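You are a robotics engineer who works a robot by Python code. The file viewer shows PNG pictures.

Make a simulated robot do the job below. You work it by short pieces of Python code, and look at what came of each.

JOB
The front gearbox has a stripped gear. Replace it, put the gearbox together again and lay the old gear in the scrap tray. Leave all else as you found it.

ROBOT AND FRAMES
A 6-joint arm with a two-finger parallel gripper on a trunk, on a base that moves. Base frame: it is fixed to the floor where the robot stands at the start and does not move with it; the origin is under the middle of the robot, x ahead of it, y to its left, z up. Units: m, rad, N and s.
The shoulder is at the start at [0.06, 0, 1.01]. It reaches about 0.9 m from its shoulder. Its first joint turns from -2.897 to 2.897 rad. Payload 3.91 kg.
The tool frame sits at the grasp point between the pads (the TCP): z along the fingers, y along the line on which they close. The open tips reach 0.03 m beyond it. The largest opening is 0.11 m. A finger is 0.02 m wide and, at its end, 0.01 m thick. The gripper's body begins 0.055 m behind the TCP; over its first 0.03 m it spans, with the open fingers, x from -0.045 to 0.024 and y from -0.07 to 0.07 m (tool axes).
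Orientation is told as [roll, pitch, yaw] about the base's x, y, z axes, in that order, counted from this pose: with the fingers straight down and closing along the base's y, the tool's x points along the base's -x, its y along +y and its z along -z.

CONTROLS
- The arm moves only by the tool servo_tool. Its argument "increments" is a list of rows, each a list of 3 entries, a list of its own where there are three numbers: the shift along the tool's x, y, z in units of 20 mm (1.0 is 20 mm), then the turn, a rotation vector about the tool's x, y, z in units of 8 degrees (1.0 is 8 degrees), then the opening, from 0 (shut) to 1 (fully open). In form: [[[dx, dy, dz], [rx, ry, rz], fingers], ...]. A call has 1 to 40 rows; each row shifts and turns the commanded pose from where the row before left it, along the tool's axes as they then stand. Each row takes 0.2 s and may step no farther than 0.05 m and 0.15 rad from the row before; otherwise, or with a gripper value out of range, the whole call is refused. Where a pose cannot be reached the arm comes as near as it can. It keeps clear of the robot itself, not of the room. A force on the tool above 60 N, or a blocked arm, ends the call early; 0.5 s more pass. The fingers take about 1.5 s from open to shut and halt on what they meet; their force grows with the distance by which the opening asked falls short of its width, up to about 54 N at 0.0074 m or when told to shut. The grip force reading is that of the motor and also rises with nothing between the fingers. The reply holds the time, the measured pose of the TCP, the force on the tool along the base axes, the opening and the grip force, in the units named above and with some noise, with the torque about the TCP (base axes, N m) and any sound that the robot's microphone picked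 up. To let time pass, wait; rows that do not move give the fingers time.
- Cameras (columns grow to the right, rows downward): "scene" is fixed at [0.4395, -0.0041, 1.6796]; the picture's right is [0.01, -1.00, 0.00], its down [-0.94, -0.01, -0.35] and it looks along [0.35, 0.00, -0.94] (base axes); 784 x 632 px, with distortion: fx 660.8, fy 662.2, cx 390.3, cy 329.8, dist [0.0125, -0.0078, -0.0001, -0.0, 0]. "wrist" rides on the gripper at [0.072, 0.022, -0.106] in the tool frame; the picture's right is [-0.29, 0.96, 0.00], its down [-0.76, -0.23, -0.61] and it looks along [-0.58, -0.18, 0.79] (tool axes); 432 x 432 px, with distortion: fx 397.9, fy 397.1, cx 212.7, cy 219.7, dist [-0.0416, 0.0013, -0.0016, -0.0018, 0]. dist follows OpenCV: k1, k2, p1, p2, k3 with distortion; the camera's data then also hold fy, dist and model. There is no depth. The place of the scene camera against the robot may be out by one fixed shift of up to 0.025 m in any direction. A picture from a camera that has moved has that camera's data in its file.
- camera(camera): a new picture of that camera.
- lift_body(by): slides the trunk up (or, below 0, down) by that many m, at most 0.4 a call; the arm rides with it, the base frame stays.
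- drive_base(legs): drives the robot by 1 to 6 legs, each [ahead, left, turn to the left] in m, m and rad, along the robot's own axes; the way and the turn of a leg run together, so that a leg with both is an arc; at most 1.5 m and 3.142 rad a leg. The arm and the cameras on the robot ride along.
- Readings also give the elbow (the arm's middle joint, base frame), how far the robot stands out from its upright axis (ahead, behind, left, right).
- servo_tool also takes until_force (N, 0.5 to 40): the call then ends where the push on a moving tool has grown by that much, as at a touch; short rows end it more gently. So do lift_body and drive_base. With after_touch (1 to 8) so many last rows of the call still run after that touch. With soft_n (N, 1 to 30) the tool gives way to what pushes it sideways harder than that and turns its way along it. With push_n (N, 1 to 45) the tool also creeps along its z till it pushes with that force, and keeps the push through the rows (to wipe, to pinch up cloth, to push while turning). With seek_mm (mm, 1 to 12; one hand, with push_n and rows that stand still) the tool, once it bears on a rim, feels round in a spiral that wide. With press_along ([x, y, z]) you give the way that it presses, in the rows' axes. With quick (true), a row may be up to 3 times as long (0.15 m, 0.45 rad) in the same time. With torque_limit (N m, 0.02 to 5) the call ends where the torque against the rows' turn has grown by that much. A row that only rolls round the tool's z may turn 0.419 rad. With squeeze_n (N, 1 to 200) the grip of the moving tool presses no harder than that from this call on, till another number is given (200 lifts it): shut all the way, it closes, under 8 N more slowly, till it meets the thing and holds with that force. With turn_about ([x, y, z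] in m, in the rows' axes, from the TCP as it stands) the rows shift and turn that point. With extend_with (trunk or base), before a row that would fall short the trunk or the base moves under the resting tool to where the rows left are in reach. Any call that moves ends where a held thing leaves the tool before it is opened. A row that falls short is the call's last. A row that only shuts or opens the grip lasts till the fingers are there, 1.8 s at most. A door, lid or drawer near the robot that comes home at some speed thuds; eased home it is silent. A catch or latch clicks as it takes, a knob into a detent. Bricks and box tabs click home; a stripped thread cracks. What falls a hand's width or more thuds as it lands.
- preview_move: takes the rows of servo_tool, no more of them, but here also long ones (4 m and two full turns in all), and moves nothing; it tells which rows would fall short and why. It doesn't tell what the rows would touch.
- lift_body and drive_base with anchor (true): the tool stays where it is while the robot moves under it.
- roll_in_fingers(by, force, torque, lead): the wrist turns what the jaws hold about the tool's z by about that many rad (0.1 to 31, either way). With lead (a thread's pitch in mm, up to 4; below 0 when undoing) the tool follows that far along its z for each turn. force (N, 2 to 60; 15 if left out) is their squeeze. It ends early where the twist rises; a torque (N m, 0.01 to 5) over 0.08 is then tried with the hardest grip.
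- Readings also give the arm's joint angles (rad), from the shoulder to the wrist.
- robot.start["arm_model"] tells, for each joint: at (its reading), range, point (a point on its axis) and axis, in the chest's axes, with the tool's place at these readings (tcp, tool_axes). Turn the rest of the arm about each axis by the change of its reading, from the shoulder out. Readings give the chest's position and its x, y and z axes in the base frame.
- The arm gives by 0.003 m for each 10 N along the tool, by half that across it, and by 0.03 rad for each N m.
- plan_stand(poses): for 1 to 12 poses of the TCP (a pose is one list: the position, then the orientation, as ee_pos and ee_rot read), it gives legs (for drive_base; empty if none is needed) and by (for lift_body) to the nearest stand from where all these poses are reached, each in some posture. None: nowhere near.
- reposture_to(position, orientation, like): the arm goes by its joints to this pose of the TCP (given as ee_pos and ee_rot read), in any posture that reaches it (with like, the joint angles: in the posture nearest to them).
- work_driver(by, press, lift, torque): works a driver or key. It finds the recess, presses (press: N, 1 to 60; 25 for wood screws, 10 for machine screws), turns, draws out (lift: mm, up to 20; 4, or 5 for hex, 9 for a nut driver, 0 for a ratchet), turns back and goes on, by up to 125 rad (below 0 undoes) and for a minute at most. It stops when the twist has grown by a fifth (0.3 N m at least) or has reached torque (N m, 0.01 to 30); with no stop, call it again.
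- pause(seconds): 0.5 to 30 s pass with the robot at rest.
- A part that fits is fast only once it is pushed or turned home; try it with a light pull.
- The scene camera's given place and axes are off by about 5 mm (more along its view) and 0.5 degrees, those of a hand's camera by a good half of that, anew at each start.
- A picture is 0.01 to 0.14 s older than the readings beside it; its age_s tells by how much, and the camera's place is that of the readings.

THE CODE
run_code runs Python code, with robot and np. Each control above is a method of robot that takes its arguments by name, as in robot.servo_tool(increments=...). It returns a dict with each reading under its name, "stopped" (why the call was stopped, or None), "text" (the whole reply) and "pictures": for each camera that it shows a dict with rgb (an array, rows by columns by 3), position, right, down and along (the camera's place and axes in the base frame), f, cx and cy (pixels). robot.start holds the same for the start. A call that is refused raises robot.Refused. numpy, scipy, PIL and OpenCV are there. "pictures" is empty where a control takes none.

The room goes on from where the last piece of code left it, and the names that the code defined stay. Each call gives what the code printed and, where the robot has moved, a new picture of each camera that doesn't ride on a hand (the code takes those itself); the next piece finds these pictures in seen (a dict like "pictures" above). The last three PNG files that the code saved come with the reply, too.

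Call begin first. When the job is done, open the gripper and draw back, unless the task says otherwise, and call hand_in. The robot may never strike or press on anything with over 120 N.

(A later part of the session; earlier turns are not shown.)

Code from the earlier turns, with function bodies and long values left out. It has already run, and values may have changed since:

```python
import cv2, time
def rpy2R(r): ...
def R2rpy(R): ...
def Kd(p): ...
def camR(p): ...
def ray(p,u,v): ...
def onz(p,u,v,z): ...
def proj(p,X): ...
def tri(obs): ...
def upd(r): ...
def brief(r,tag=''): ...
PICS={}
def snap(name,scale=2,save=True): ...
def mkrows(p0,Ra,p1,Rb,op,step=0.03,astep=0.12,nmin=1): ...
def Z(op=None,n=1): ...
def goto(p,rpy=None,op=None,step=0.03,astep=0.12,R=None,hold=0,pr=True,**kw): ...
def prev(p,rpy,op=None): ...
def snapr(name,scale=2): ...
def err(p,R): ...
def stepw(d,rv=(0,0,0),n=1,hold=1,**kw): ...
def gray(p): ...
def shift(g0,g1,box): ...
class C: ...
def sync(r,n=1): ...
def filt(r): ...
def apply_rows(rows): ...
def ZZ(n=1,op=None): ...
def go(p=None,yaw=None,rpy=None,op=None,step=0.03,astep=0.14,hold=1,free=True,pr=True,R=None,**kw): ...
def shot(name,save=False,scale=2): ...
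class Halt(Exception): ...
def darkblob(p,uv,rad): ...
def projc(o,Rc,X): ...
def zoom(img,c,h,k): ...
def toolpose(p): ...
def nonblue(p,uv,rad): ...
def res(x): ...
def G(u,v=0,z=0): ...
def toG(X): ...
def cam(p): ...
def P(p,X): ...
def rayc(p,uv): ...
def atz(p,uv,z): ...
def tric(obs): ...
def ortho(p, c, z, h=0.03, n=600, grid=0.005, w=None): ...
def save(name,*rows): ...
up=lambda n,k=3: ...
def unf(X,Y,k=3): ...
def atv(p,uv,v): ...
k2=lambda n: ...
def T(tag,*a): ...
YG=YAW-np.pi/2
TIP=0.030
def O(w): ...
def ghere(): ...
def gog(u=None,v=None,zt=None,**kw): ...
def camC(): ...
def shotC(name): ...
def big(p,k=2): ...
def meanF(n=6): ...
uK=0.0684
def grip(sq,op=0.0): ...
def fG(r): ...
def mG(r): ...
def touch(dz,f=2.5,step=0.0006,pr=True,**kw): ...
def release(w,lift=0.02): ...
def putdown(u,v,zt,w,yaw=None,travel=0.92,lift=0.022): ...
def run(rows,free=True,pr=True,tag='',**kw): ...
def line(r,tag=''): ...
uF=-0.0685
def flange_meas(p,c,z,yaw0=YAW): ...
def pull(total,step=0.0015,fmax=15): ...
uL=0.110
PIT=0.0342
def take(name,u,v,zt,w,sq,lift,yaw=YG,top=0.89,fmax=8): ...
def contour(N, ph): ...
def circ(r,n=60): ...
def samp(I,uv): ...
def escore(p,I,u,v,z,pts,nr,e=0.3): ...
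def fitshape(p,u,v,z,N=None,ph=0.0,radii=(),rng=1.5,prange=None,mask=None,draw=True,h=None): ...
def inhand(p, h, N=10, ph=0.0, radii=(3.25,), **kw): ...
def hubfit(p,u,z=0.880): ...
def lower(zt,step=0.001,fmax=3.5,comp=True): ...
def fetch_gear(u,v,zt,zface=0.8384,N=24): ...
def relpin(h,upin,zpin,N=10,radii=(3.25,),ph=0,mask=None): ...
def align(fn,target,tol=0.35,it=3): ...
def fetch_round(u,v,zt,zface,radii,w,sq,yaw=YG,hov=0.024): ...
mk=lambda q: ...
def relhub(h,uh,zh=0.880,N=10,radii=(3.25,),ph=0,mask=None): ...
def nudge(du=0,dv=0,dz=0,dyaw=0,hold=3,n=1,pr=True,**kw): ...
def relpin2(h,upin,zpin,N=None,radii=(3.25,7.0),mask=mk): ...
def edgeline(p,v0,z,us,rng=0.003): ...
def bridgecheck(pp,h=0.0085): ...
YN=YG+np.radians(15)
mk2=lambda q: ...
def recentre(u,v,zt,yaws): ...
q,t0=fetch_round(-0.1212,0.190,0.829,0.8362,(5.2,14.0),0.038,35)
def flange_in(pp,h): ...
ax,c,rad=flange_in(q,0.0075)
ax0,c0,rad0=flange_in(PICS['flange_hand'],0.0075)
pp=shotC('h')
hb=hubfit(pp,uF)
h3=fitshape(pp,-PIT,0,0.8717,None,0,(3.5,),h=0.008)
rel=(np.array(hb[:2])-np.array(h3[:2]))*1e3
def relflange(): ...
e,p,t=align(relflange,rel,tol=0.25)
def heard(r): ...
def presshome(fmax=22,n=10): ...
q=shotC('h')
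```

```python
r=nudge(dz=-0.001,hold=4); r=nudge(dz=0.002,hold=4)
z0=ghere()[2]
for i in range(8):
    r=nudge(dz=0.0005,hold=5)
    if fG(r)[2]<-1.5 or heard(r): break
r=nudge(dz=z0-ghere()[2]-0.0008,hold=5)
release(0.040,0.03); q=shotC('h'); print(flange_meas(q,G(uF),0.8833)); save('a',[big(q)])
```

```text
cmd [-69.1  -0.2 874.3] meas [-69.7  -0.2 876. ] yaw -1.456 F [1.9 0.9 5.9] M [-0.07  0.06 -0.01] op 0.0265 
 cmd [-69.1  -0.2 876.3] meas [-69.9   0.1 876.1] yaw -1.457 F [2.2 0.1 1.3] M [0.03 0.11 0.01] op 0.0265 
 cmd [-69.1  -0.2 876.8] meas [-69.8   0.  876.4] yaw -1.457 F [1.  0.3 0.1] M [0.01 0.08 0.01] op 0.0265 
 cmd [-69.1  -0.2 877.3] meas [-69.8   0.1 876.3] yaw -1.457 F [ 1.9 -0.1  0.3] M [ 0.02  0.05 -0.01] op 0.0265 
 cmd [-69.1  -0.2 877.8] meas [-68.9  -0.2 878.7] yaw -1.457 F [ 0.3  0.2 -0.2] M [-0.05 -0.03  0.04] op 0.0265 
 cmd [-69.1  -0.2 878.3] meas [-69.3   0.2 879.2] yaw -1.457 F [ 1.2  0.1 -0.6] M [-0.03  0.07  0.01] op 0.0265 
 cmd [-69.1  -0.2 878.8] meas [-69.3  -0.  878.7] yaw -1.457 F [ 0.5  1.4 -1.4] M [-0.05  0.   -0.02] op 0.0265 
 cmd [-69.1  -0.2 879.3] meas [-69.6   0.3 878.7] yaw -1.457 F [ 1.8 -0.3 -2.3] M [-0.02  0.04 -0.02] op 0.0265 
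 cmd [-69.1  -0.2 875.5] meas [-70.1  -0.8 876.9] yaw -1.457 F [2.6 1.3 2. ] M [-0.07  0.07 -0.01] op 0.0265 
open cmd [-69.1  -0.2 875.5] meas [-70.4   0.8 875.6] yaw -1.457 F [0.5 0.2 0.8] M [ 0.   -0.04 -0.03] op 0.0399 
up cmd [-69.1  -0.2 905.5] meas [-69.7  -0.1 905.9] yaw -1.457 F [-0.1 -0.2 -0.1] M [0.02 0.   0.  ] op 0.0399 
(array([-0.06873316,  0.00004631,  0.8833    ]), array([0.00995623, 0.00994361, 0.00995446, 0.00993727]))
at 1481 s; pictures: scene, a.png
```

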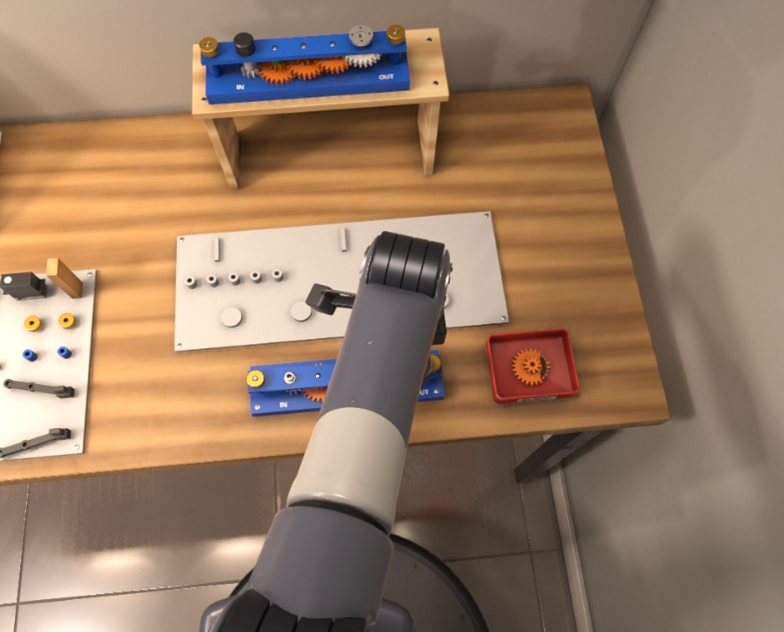

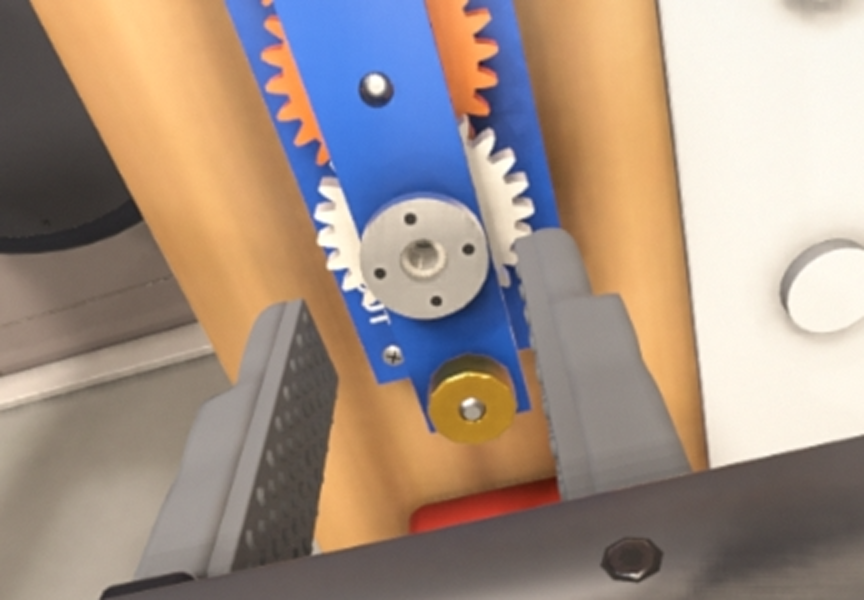

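```python
q,t0=fetch_round(-0.0742,0.1903,0.829,0.8405,(9.4,),0.036,35,yaw=YN)
o=inhand(q,0.0115,None,0,(9.4,)); o0=inhand(PICS['knob_hand'],0.0115,None,0,(9.4,)); print(o[0],'ref',o0[0])
gog(zt=0.92,pr=False); gog(uK,0.0003,0.92,hold=2,pr=False); gog(uK-0.004,0.0003,0.912,hold=3,pr=False)
pp=shotC('h'); hb=hubfit(pp,uK); h3=fitshape(pp,uL,0,0.8835,None,0,(3.3,10.7),h=0.014)
rel=(np.array(hb[:2])-np.array(h3[:2]))*1e3; print('hub',np.round(hb[:2],4),'nut',np.round(h3[:2],4),rel)
save('a',[t0,o[1],o0[1]],[big(pp),h3[4]])
```

```text
found [-0.074   0.1886] 5.74 tool [-0.0742  0.1904  0.8828]
 cmd [-74.  188.6 829.1] meas [-73.9 188.6 830. ] yaw -1.199 F [-0.4  0.4  0. ] M [ 0.03  0.01 -0.02] op 0.0359 
meanF [-0.36, -0.04, 2.37] M [-0.01, 0.05, 0.02] op 0.0221 gf 31.6 p [-0.0741  0.1888  0.83  ] cmd [-0.074   0.1886  0.8291]
 cmd [-74.  188.6 831.2] meas [-75.6 188.7 832.5] yaw -1.198 F [ 0.1 -0.3  0. ] M [ 0.    0.   -0.05] op 0.0221 
 cmd [-74.  188.6 833.2] meas [-75.3 188.9 833.8] yaw -1.198 F [-0.  -0.1  0.2] M [-0.04 -0.03  0.03] op 0.0221 
[ -0.98   0.33 -14.69] ref [ -0.68   0.3  -14.24]
hub [ 0.0685 -0.0002] nut [ 0.1108 -0.0002] [-42.35523915  -0.01712545]
at 1499 s; pictures: scene, a.png
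```

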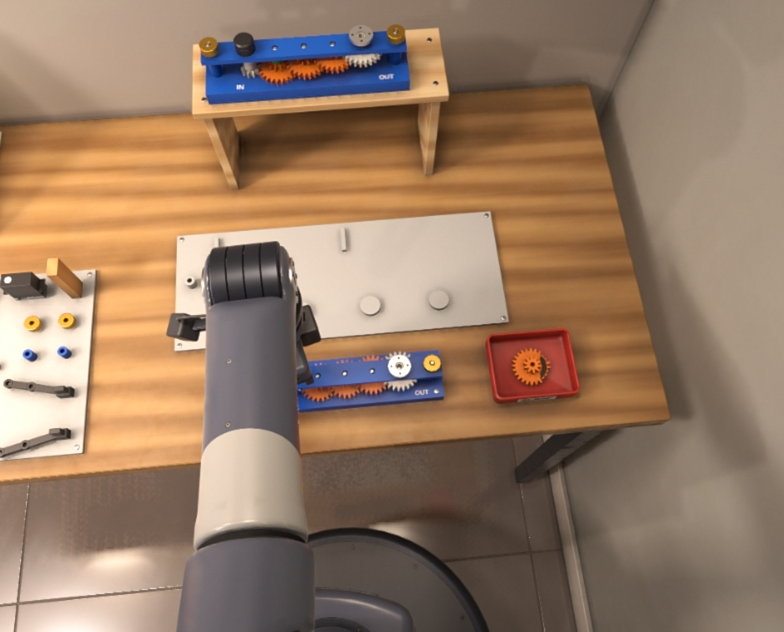

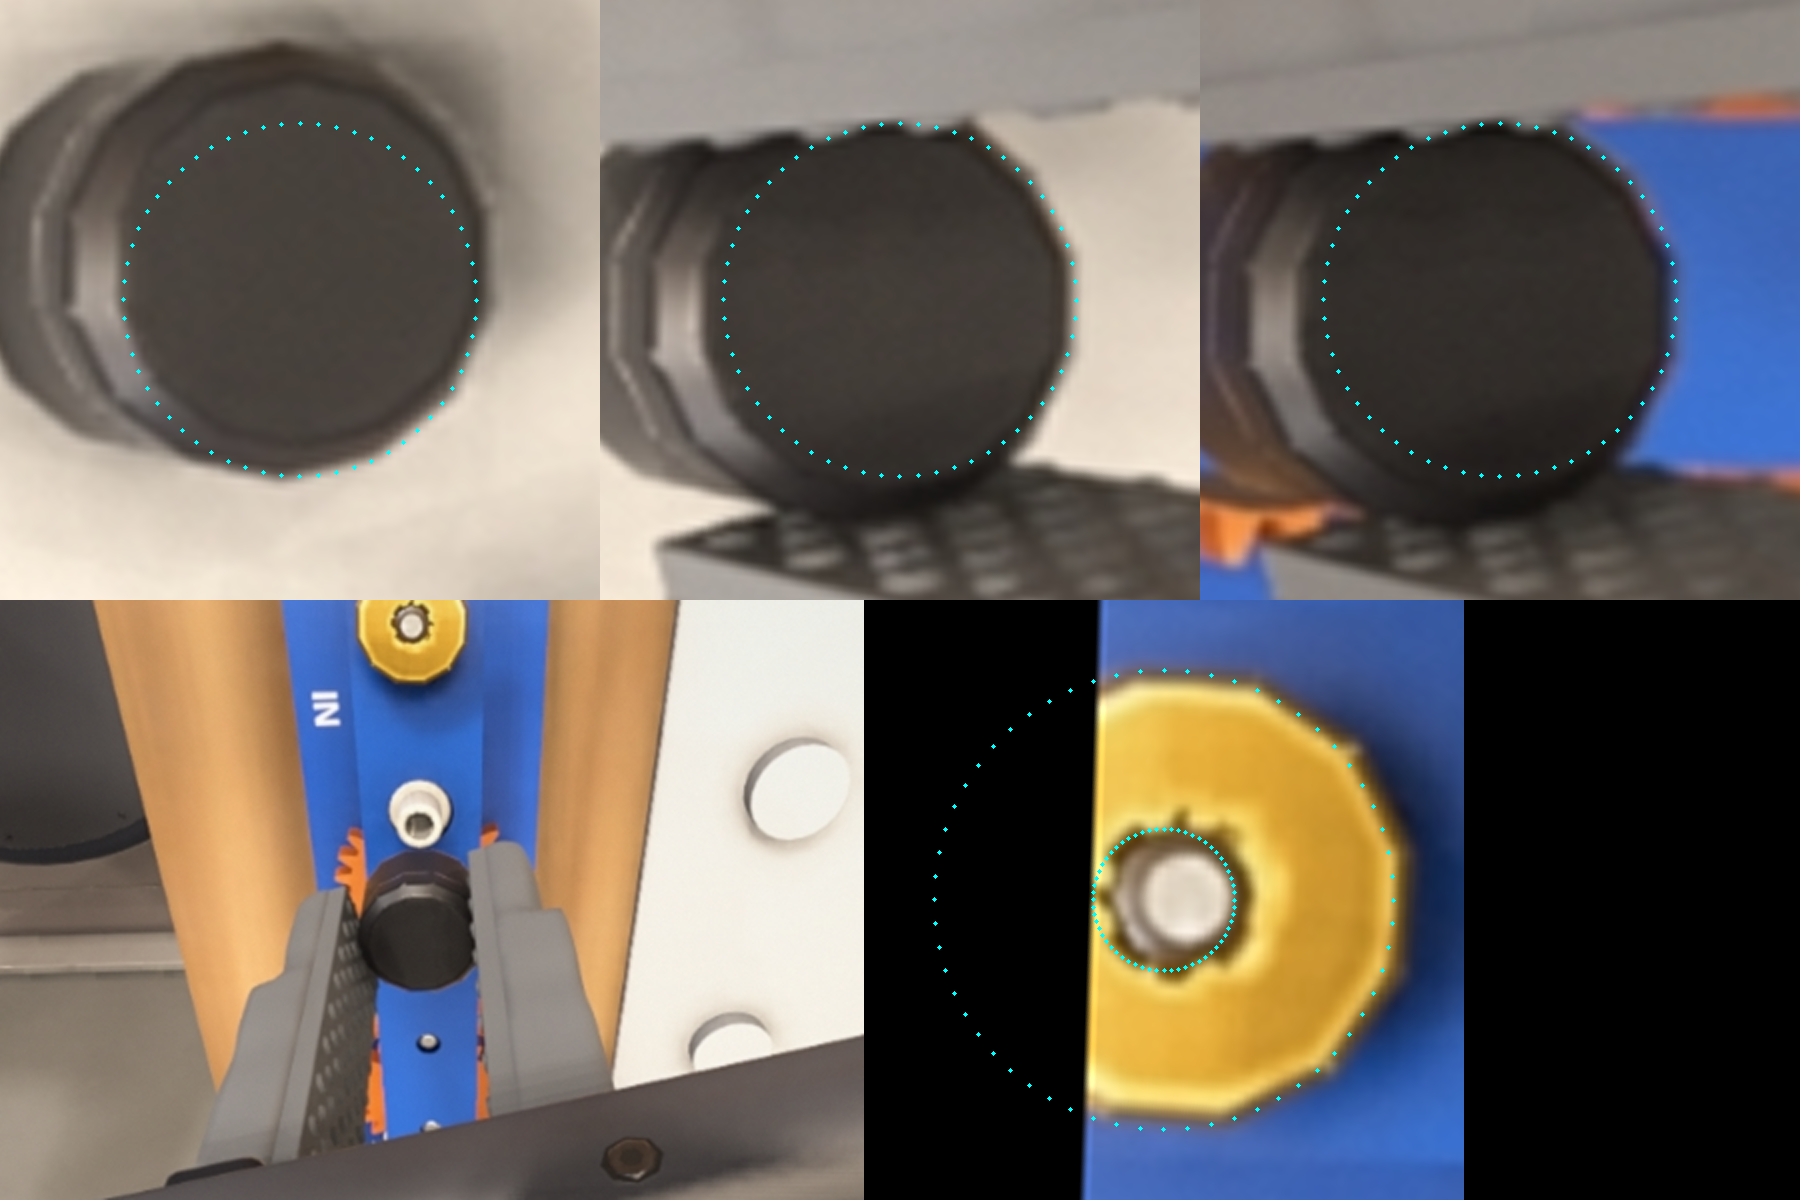

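```python
def relknob():
    pp=shotC('h'); pt,Rt=pp['tool']; ax=toG(pt+Rt@np.array([0,0,TIP-0.0115])); c=ax[:2]*1e3+[0.0,-0.3]
    h3=fitshape(pp,uL,0,0.8835,None,0,(3.3,10.7),h=0.014); d=c-np.array(h3[:2])*1e3
    print('axis',(ax*1e3).round(2),'nut',np.round(h3[:2],4),'d',d.round(2)); return d,pp,h3[4]
gog(uK,0.0004,0.90,pr=False); gog(zt=0.887,step=0.003,hold=3,until_force=2)
e,p,t=align(relknob,(-41.7,0),tol=0.25); print(e)
ok=lower(0.8745,0.001,fmax=2.5)
q=shotC('h'); save('a',[big(p),t],[big(q)])
```

```text
t 1501.3 p [0.6732, 0.1268, 0.9166] rot [0.001, -0.001, -1.198] F [0.0, -0.1, 0.1] M [0.02, 0.01, 0.0] op 0.0221 gf 31.5  
axis [ 68.43   0.53 898.41] nut [ 0.1105 -0.0003] d [-42.1    0.54]
 cmd [ 68.8  -0.  886.9] meas [ 67.9   0.1 886.2] yaw -1.198 F [ 0.   0.1 -0.2] M [ 0.01 -0.02  0.05] op 0.0221 
axis [ 68.32   0.27 898.05] nut [0.1099 0.    ] d [-41.56  -0.04]
[-0.14215462  0.0412737 ]
 cmd [ 68.8  -0.  885.9] meas [ 68.3   0.5 885.9] yaw -1.198 F [ 0.  0. -0.] M [-0.01 -0.03 -0.02] op 0.0221 
 cmd [ 68.8  -0.  884.9] meas [ 69.4   0.3 884.8] yaw -1.198 F [ 0.1 -0.  -0.3] M [ 0.02 -0.01  0.01] op 0.0221 
 cmd [ 68.8  -0.  883.9] meas [ 67.8   0.1 884.3] yaw -1.198 F [-0.   0.2 -0.2] M [-0.02  0.01 -0.01] op 0.0221 
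 cmd [ 68.8  -0.  882.9] meas [ 68.    1.3 882.9] yaw -1.198 F [-0.3 -0.  -0. ] M [ 0.   -0.01  0.06] op 0.0221 
 cmd [ 68.8  -0.  881.9] meas [ 68.1  -0.5 882.1] yaw -1.198 F [-0.   0.2 -0.4] M [0.   0.   0.03] op 0.0221 
 cmd [ 68.8  -0.  881. ] meas [ 68.5  -0.1 881.8] yaw -1.198 F [-0.1  0.2  0. ] M [-0.    0.03  0.02] op 0.0221 
 cmd [ 68.8  -0.  880. ] meas [ 70.5   1.8 879.7] yaw -1.198 F [0.1 0.2 0.1] M [-0.02  0.03 -0.03] op 0.0221 
 cmd [ 68.8  -0.  879. ] meas [ 69.3   1.  879.8] yaw -1.198 F [ 0.3 -0.2 -0.3] M [-0.02  0.03 -0.01] op 0.0221 
 cmd [ 68.8  -0.  878.1] meas [ 69.1  -0.9 879.1] yaw -1.198 F [-0.1  0.1 -0.3] M [-0.02 -0.04  0.02] op 0.0221 
 cmd [ 68.8  -0.  877.1] meas [ 69.2   0.9 877. ] yaw -1.198 F [ 0.1 -0.1  0.1] M [ 0.   -0.02  0.03] op 0.0221 
 cmd [ 68.8  -0.  876.1] meas [ 69.1   0.2 876.4] yaw -1.198 F [0.5 0.4 2.2] M [ 0.01  0.05 -0.02] op 0.0221  heard: snap
 cmd [ 68.8  -0.  875.1] meas [ 69.3   0.3 876.3] yaw -1.198 F [-0.4 -0.4  3.7] M [ 0.04 -0.05  0.  ] op 0.0221 
resistance
at 1515 s; pictures: scene, a.png
```

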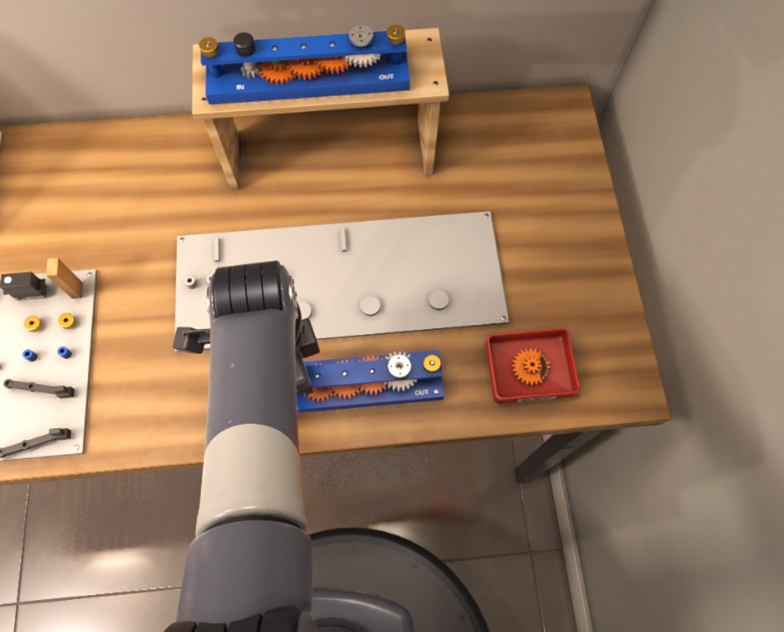

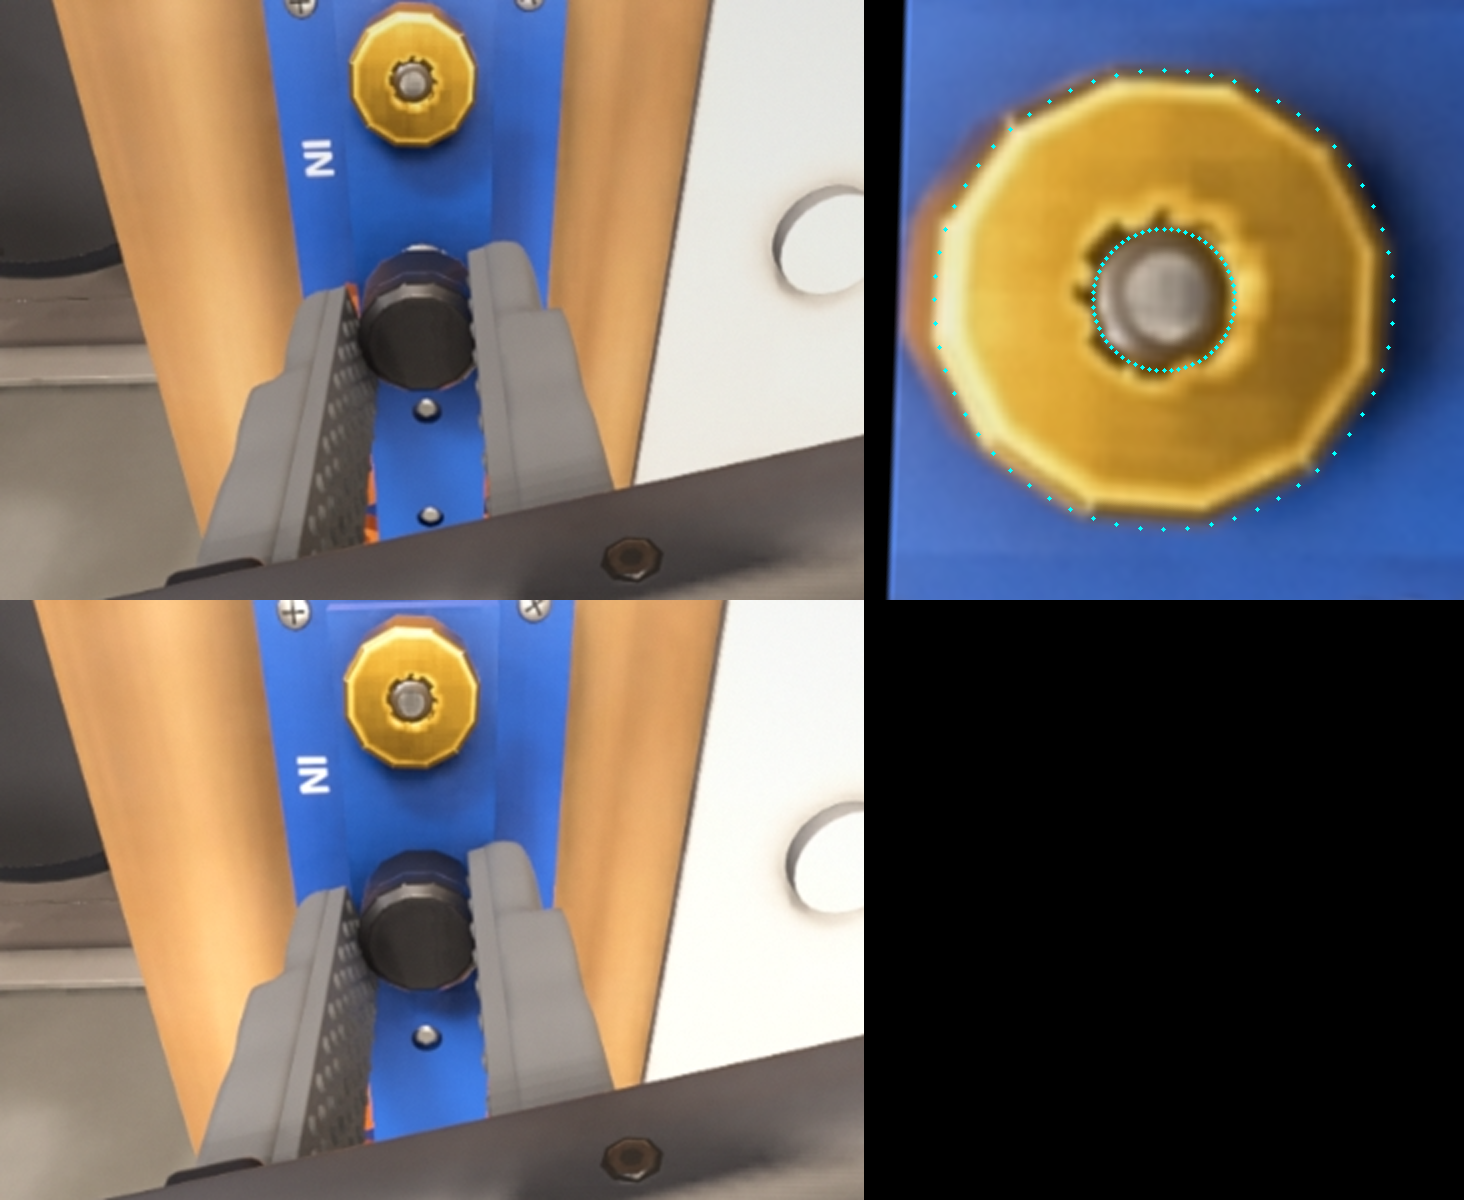

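```python
r=nudge(dz=0.001); print(fG(r),mG(r))
p=shot('turn0')
s0=robot.camera(camera='scene')['pictures']['scene']['rgb']
from PIL import Image
Image.fromarray(cv2.resize(PICS['turn0']['rgb'],None,fx=2.5,fy=2.5,interpolation=cv2.INTER_CUBIC)).save('t0.png')
print(r['text'])
```

```text
cmd [ 68.8  -0.  876.1] meas [ 69.1   0.4 876.4] yaw -1.198 F [ 1.  -0.6  1.9] M [-0.01  0.07  0.01] op 0.0221 
[ 1.  -0.6  1.9] [-0.01  0.07  0.01]
time: 1516.3
ee_pos: [0.6735, 0.1266, 0.9064]
ee_rot: [0.001, 0.001, -1.198]
wrist_force: [-0.6, 1.0, 1.8]
mean force: [-0.67, 0.98, 1.86]
moment: [0.07, 0.0, 0.01]
opening: 0.0221
finger_force: 31.7
joint angles: [-0.15, 0.244, 0.0, 1.665, 0.0, 1.232, 1.347]
elbow: [0.3704, 0.0778, 1.2498]
joints allow a turn about the tool's z of: [1.571, -4.363]
trunk travel left (down, up): [-0.332, 0.258]
robot x, y, heading: [0.2505, 0.0716, -0.002]
stands out: [0.483, 0.296, 0.296, 0.296]
chest position: [0.2514, 0.072, 0.8914]
chest axes: [[1.0, 0.0001, -0.0003], [-0.0001, 1.0, -0.0006], [0.0003, 0.0006, 1.0]]
at 1516 s; pictures: scene, t0.png
```

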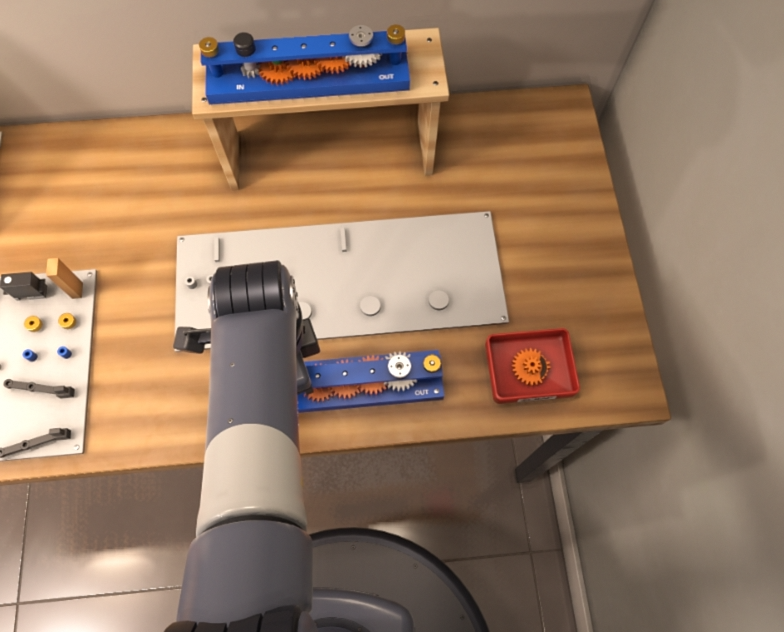

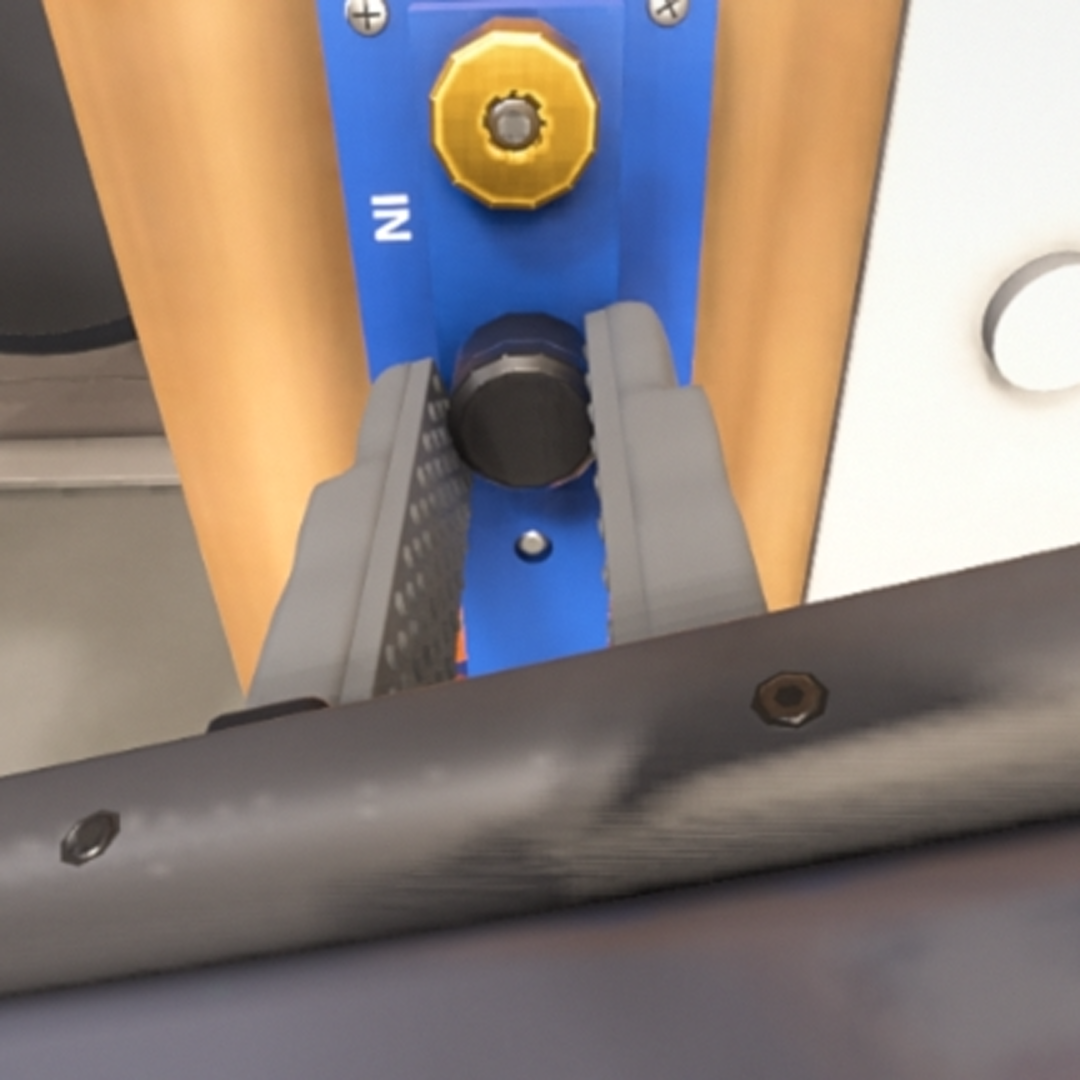

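```python
r=nudge(dz=0.0004)
SS=[robot.camera(camera='scene')['pictures']['scene']['rgb']]
tot=0
for i in range(7):
    r=nudge(dyaw=0.4,n=5,hold=2,torque_limit=0.15)
    tot+=0.4
    if r['stopped']:
        print(r['text']); break
    if np.abs(fG(r)).max()>8: print('force'); break
    SS.append(robot.camera(camera='scene')['pictures']['scene']['rgb'])
print(tot)
crop=lambda s:cv2.resize(s[340:420,290:460],None,fx=5,fy=5,interpolation=cv2.INTER_CUBIC)
ims=[crop(s) for s in SS]
while len(ims)%2: ims.append(ims[-1]*0)
Image.fromarray(np.vstack([np.hstack(ims[i:i+2]) for i in range(0,len(ims),2)])).save('turn.png')
```

```text
cmd [ 68.8  -0.  876.5] meas [ 69.    0.4 876.4] yaw -1.198 F [ 0.7 -0.7  1.5] M [ 0.07  0.08 -0.02] op 0.0221 
 cmd [ 68.8  -0.  876.5] meas [ 69.4   0.6 876.4] yaw -0.797 F [-0.4 -0.7  1. ] M [ 0.02 -0.03  0.  ] op 0.0221 
 cmd [ 68.8  -0.  876.5] meas [ 69.5   0.6 876.4] yaw -0.4 F [-0.3 -0.5  0.9] M [0.01 0.   0.02] op 0.0221 
 cmd [ 68.8  -0.  876.5] meas [ 69.3   0.2 876.4] yaw 0.003 F [ 0.1 -0.1  1.2] M [ 0.   -0.03  0.  ] op 0.0221 
 cmd [ 68.8  -0.  876.5] meas [ 68.8   0.5 876.4] yaw 0.404 F [ 0.8 -0.2  1.2] M [ 0.04  0.04 -0.02] op 0.0221 
 cmd [ 68.8  -0.  876.5] meas [ 69.2   0.1 876.4] yaw 0.802 F [ 0.3 -0.2  0.9] M [-0.02  0.05 -0.01] op 0.0221 
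 cmd [ 68.8  -0.  876.5] meas [ 69.2  -0.  876.4] yaw 1.198 F [-2.1  0.5  1.1] M [ 0.03 -0.08  0.01] op 0.0221 
 cmd [ 68.8  -0.  876.5] meas [ 69.5   0.5 876.4] yaw 1.596 F [-0.6 -0.1  0.4] M [-0.01 -0.   -0.01] op 0.0221 
2.8
at 1528 s; pictures: scene, turn.png
```

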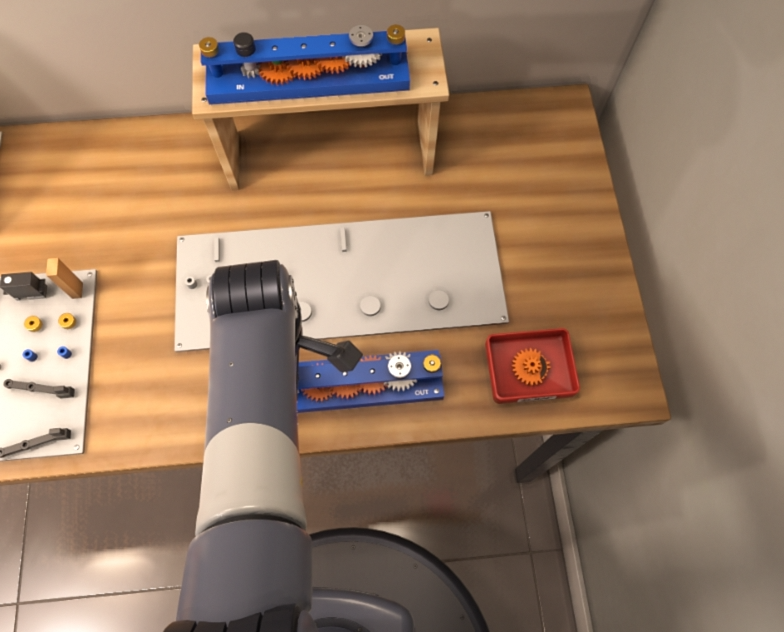

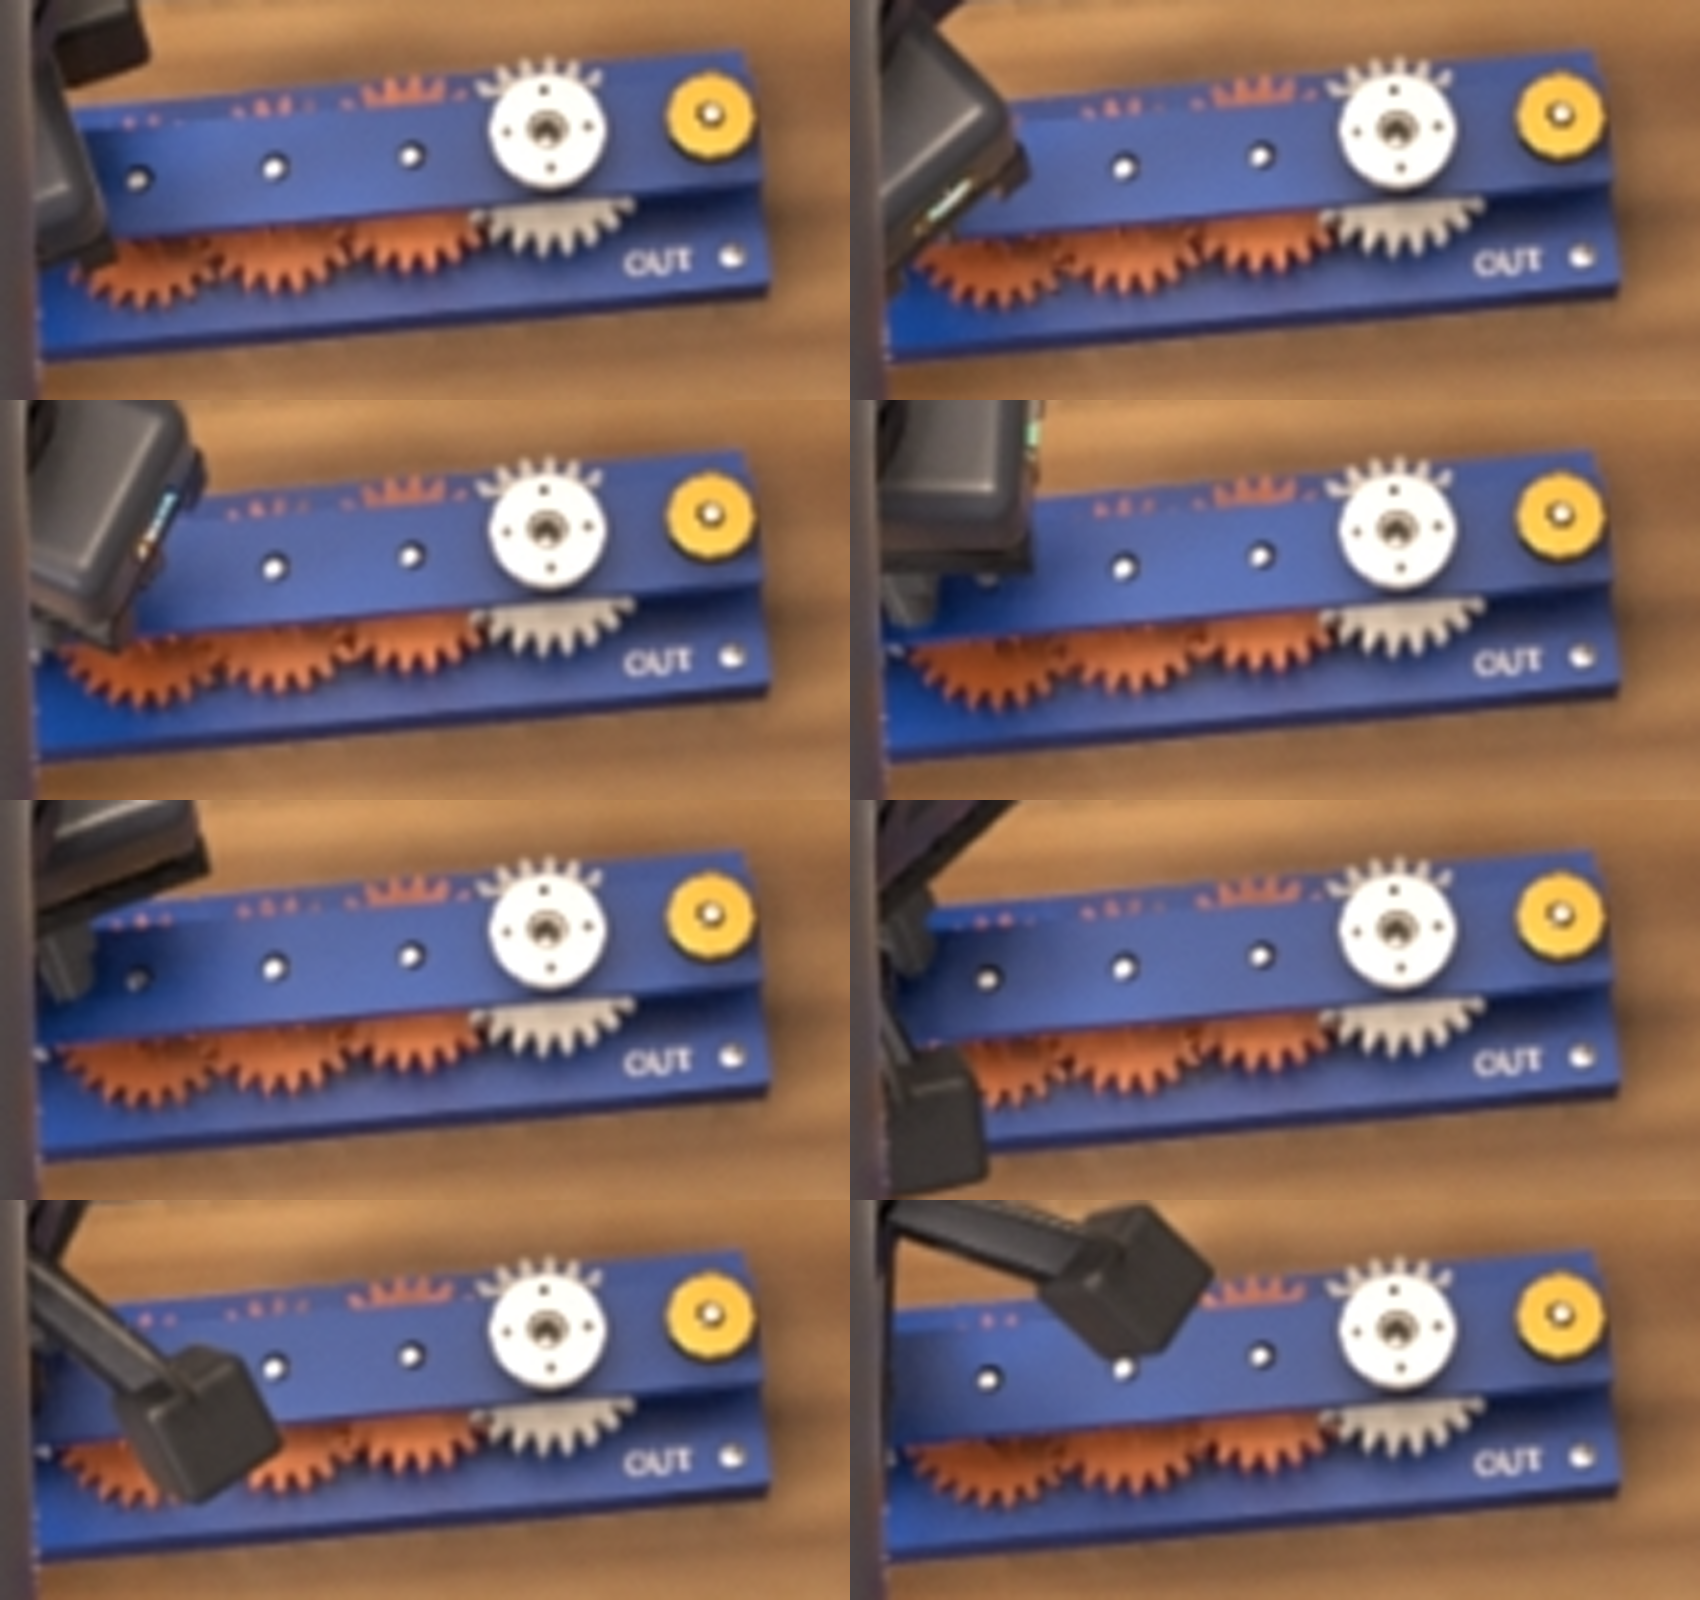

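```python
r=nudge(dyaw=np.pi-2.8,n=5,hold=2,torque_limit=0.15)
release(0.036,0.02)
z_hold=0.8765
gog(yaw=YN+np.pi/2); gog(yaw=YN)
r=gog(u=0.0688,v=0,zt=0.889); line(r)
p=shot('turn1')
Image.fromarray(cv2.resize(PICS['turn1']['rgb'],None,fx=2.5,fy=2.5,interpolation=cv2.INTER_CUBIC)).save('t0.png')
```

```text
 cmd [ 68.8  -0.  876.5] meas [ 69.2   0.7 876.4] yaw 1.938 F [-2.1 -0.1  1.4] M [ 0.02 -0.06  0.01] op 0.0221 
open cmd [ 68.8  -0.  876.5] meas [ 69.5   0.  876. ] yaw 1.94 F [-0.3  0.1  0.5] M [ 0.03 -0.02  0.  ] op 0.0363 
up cmd [ 68.8  -0.1 896.4] meas [ 68.1  -1.1 895.2] yaw 1.94 F [ 0.2 -0.2  0.1] M [-0.01  0.01  0.02] op 0.0363 
 t 1534.7 p [0.6724, 0.1258, 0.9253] rot [-0.001, 0.003, 0.372] F [0.1, 0.3, -0.5] M [-0.02, -0.01, -0.01] op 0.0363 gf 0.1  
 t 1537.7 p [0.6723, 0.1257, 0.9257] rot [-0.002, 0.0, -1.202] F [0.1, -0.5, 0.7] M [0.02, -0.02, -0.04] op 0.0363 gf 0.0  
 t 1538.3 p [0.6728, 0.126, 0.9206] rot [-0.002, 0.0, -1.201] F [-0.1, -0.5, -0.8] M [0.03, 0.0, 0.02] op 0.0363 gf 0.2  
 cmd [ 68.8  -0.  889.1] meas [ 68.6  -0.4 890.6] yaw -1.201 F [-0.5 -0.2 -0.8] M [-0.    0.03  0.02] op 0.0363
at 1538 s; pictures: scene, t0.png
```

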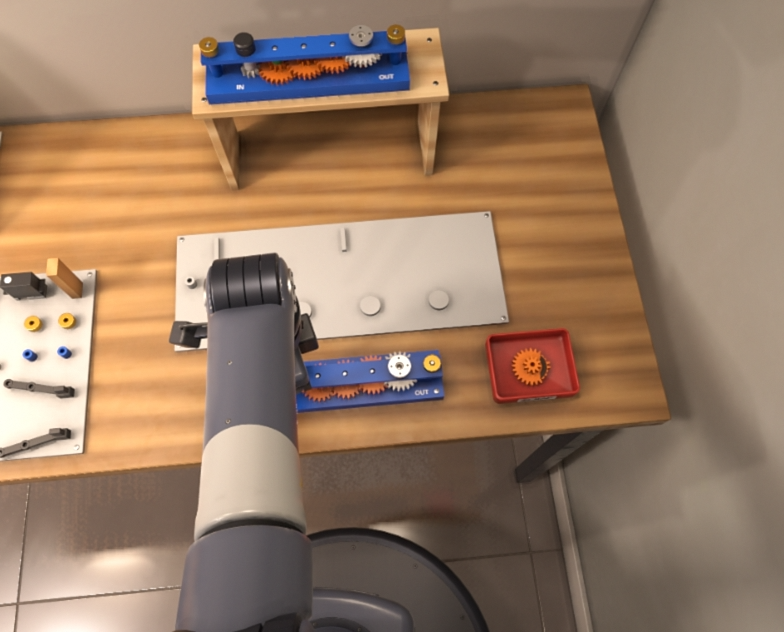

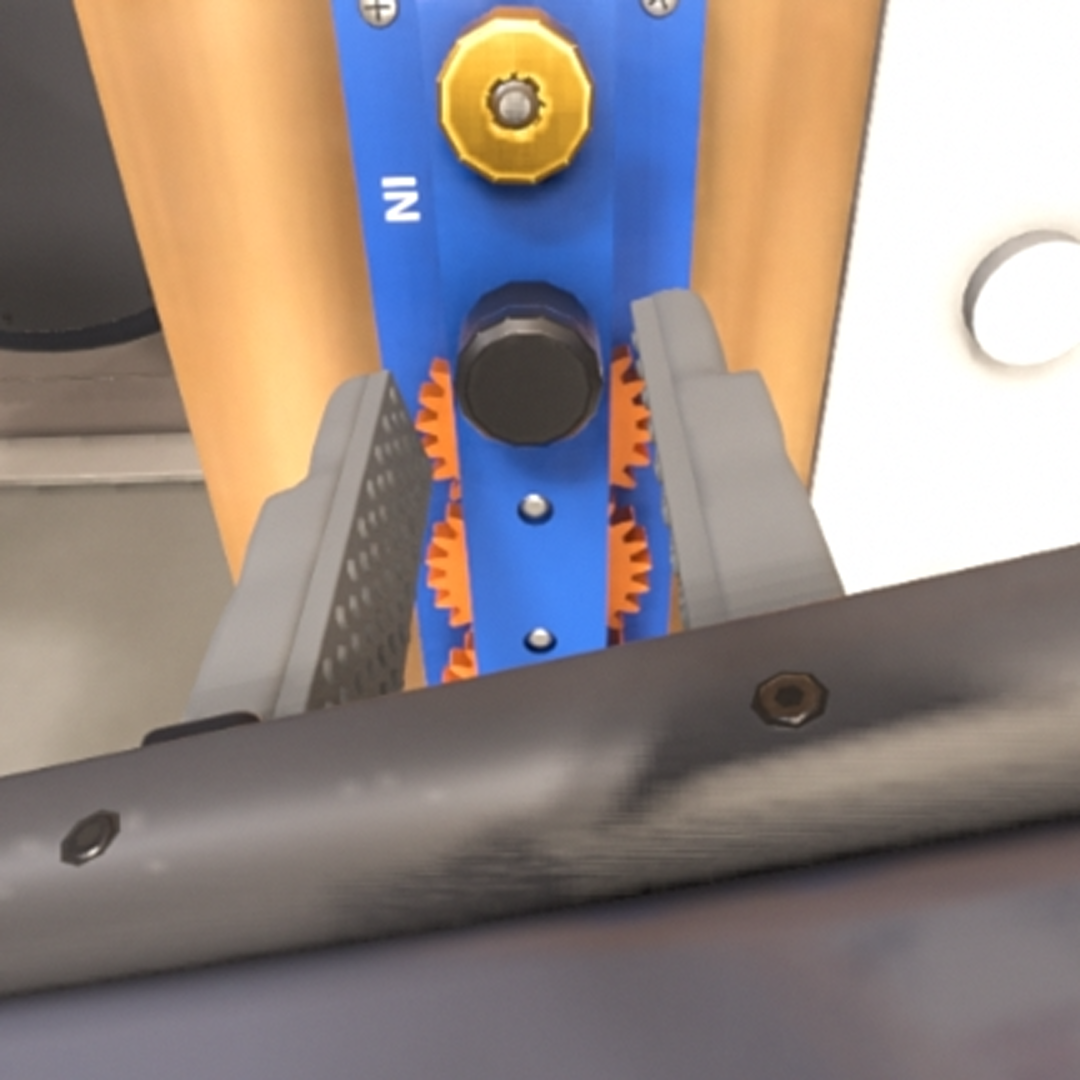

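```python
def stroke(sgn,back=True):
    r=gog(u=0.0688,v=0,zt=0.8775,step=0.005,pr=False); line(r,'down')
    grip(15)
    for i in range(4):
        r=nudge(dyaw=sgn*np.pi/4,n=7,hold=2,torque_limit=0.15,pr=(i==3))
        if r['stopped'] or np.abs(fG(r)).max()>8:
            print(r['text']); raise Halt('turn')
    s=robot.camera(camera='scene')['pictures']['scene']['rgb']
    release(0.036,0.02)
    if back:
        gog(yaw=YN+np.pi/2,pr=False); gog(yaw=YN if sgn>0 else YN+np.pi,pr=False)
    return s
S2=[SS[0],seen['scene']['rgb']]
S2.append(stroke(+1))
S2.append(stroke(+1,back=False))
crop=lambda s:cv2.resize(s[340:410,350:450],None,fx=8,fy=8,interpolation=cv2.INTER_CUBIC)
ims=[crop(s) for s in S2]
Image.fromarray(np.vstack([np.hstack(ims[i:i+2]) for i in range(0,len(ims),2)])).save('turn.png')
```

```text
down cmd [ 68.8   0.1 877.5] meas [ 68.8   1.3 877.9] yaw -1.201 F [ 0.6  0.5 -0.3] M [-0.01  0.03 -0.02] op 0.0363 
meanF [-0.56, -1.41, 0.02] M [-0.07, 0.01, -0.01] op 0.0226 gf 15.4 p [0.069  0.0009 0.8783] cmd [0.0688 0.0001 0.8775]
 cmd [ 68.8   0.1 877.5] meas [ 69.4   1.  875.7] yaw 1.939 F [-1.3 -1.2  0.6] M [ 0.03 -0.04  0.  ] op 0.0226 
open cmd [ 68.8   0.1 877.5] meas [ 69.4   0.6 875.8] yaw 1.94 F [-0.3 -0.3  0.2] M [-0.01 -0.01  0.01] op 0.0355 
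up cmd [ 68.8   0.1 897.5] meas [ 68.6  -0.1 897.3] yaw 1.94 F [-0.1 -0.1  0. ] M [0.01 0.01 0.02] op 0.0355 
down cmd [ 69.    0.  877.4] meas [ 70.7   0.5 876.7] yaw -1.198 F [ 0.6 -0.7  0.1] M [ 0.01 -0.02  0.01] op 0.0355 
meanF [-0.62, -0.62, 0.91] M [-0.05, 0.05, 0.03] op 0.0229 gf 11.3 p [0.0686 0.0005 0.8787] cmd [0.069  0.     0.8774]
 cmd [ 69.    0.  877.4] meas [ 68.6   1.2 878.5] yaw 1.939 F [0.  0.3 0.8] M [-0.02  0.06 -0.03] op 0.0229 
open cmd [ 69.    0.  877.4] meas [ 68.3   0.3 877.7] yaw 1.939 F [ 0.1 -0.   0.3] M [0.01 0.03 0.01] op 0.0359 
up cmd [ 69.    0.  897.5] meas [ 69.5   0.1 898.1] yaw 1.939 F [-0.   0.1  0.3] M [-0.03 -0.01  0.  ] op 0.0359
at 1574 s; pictures: scene, turn.png
```

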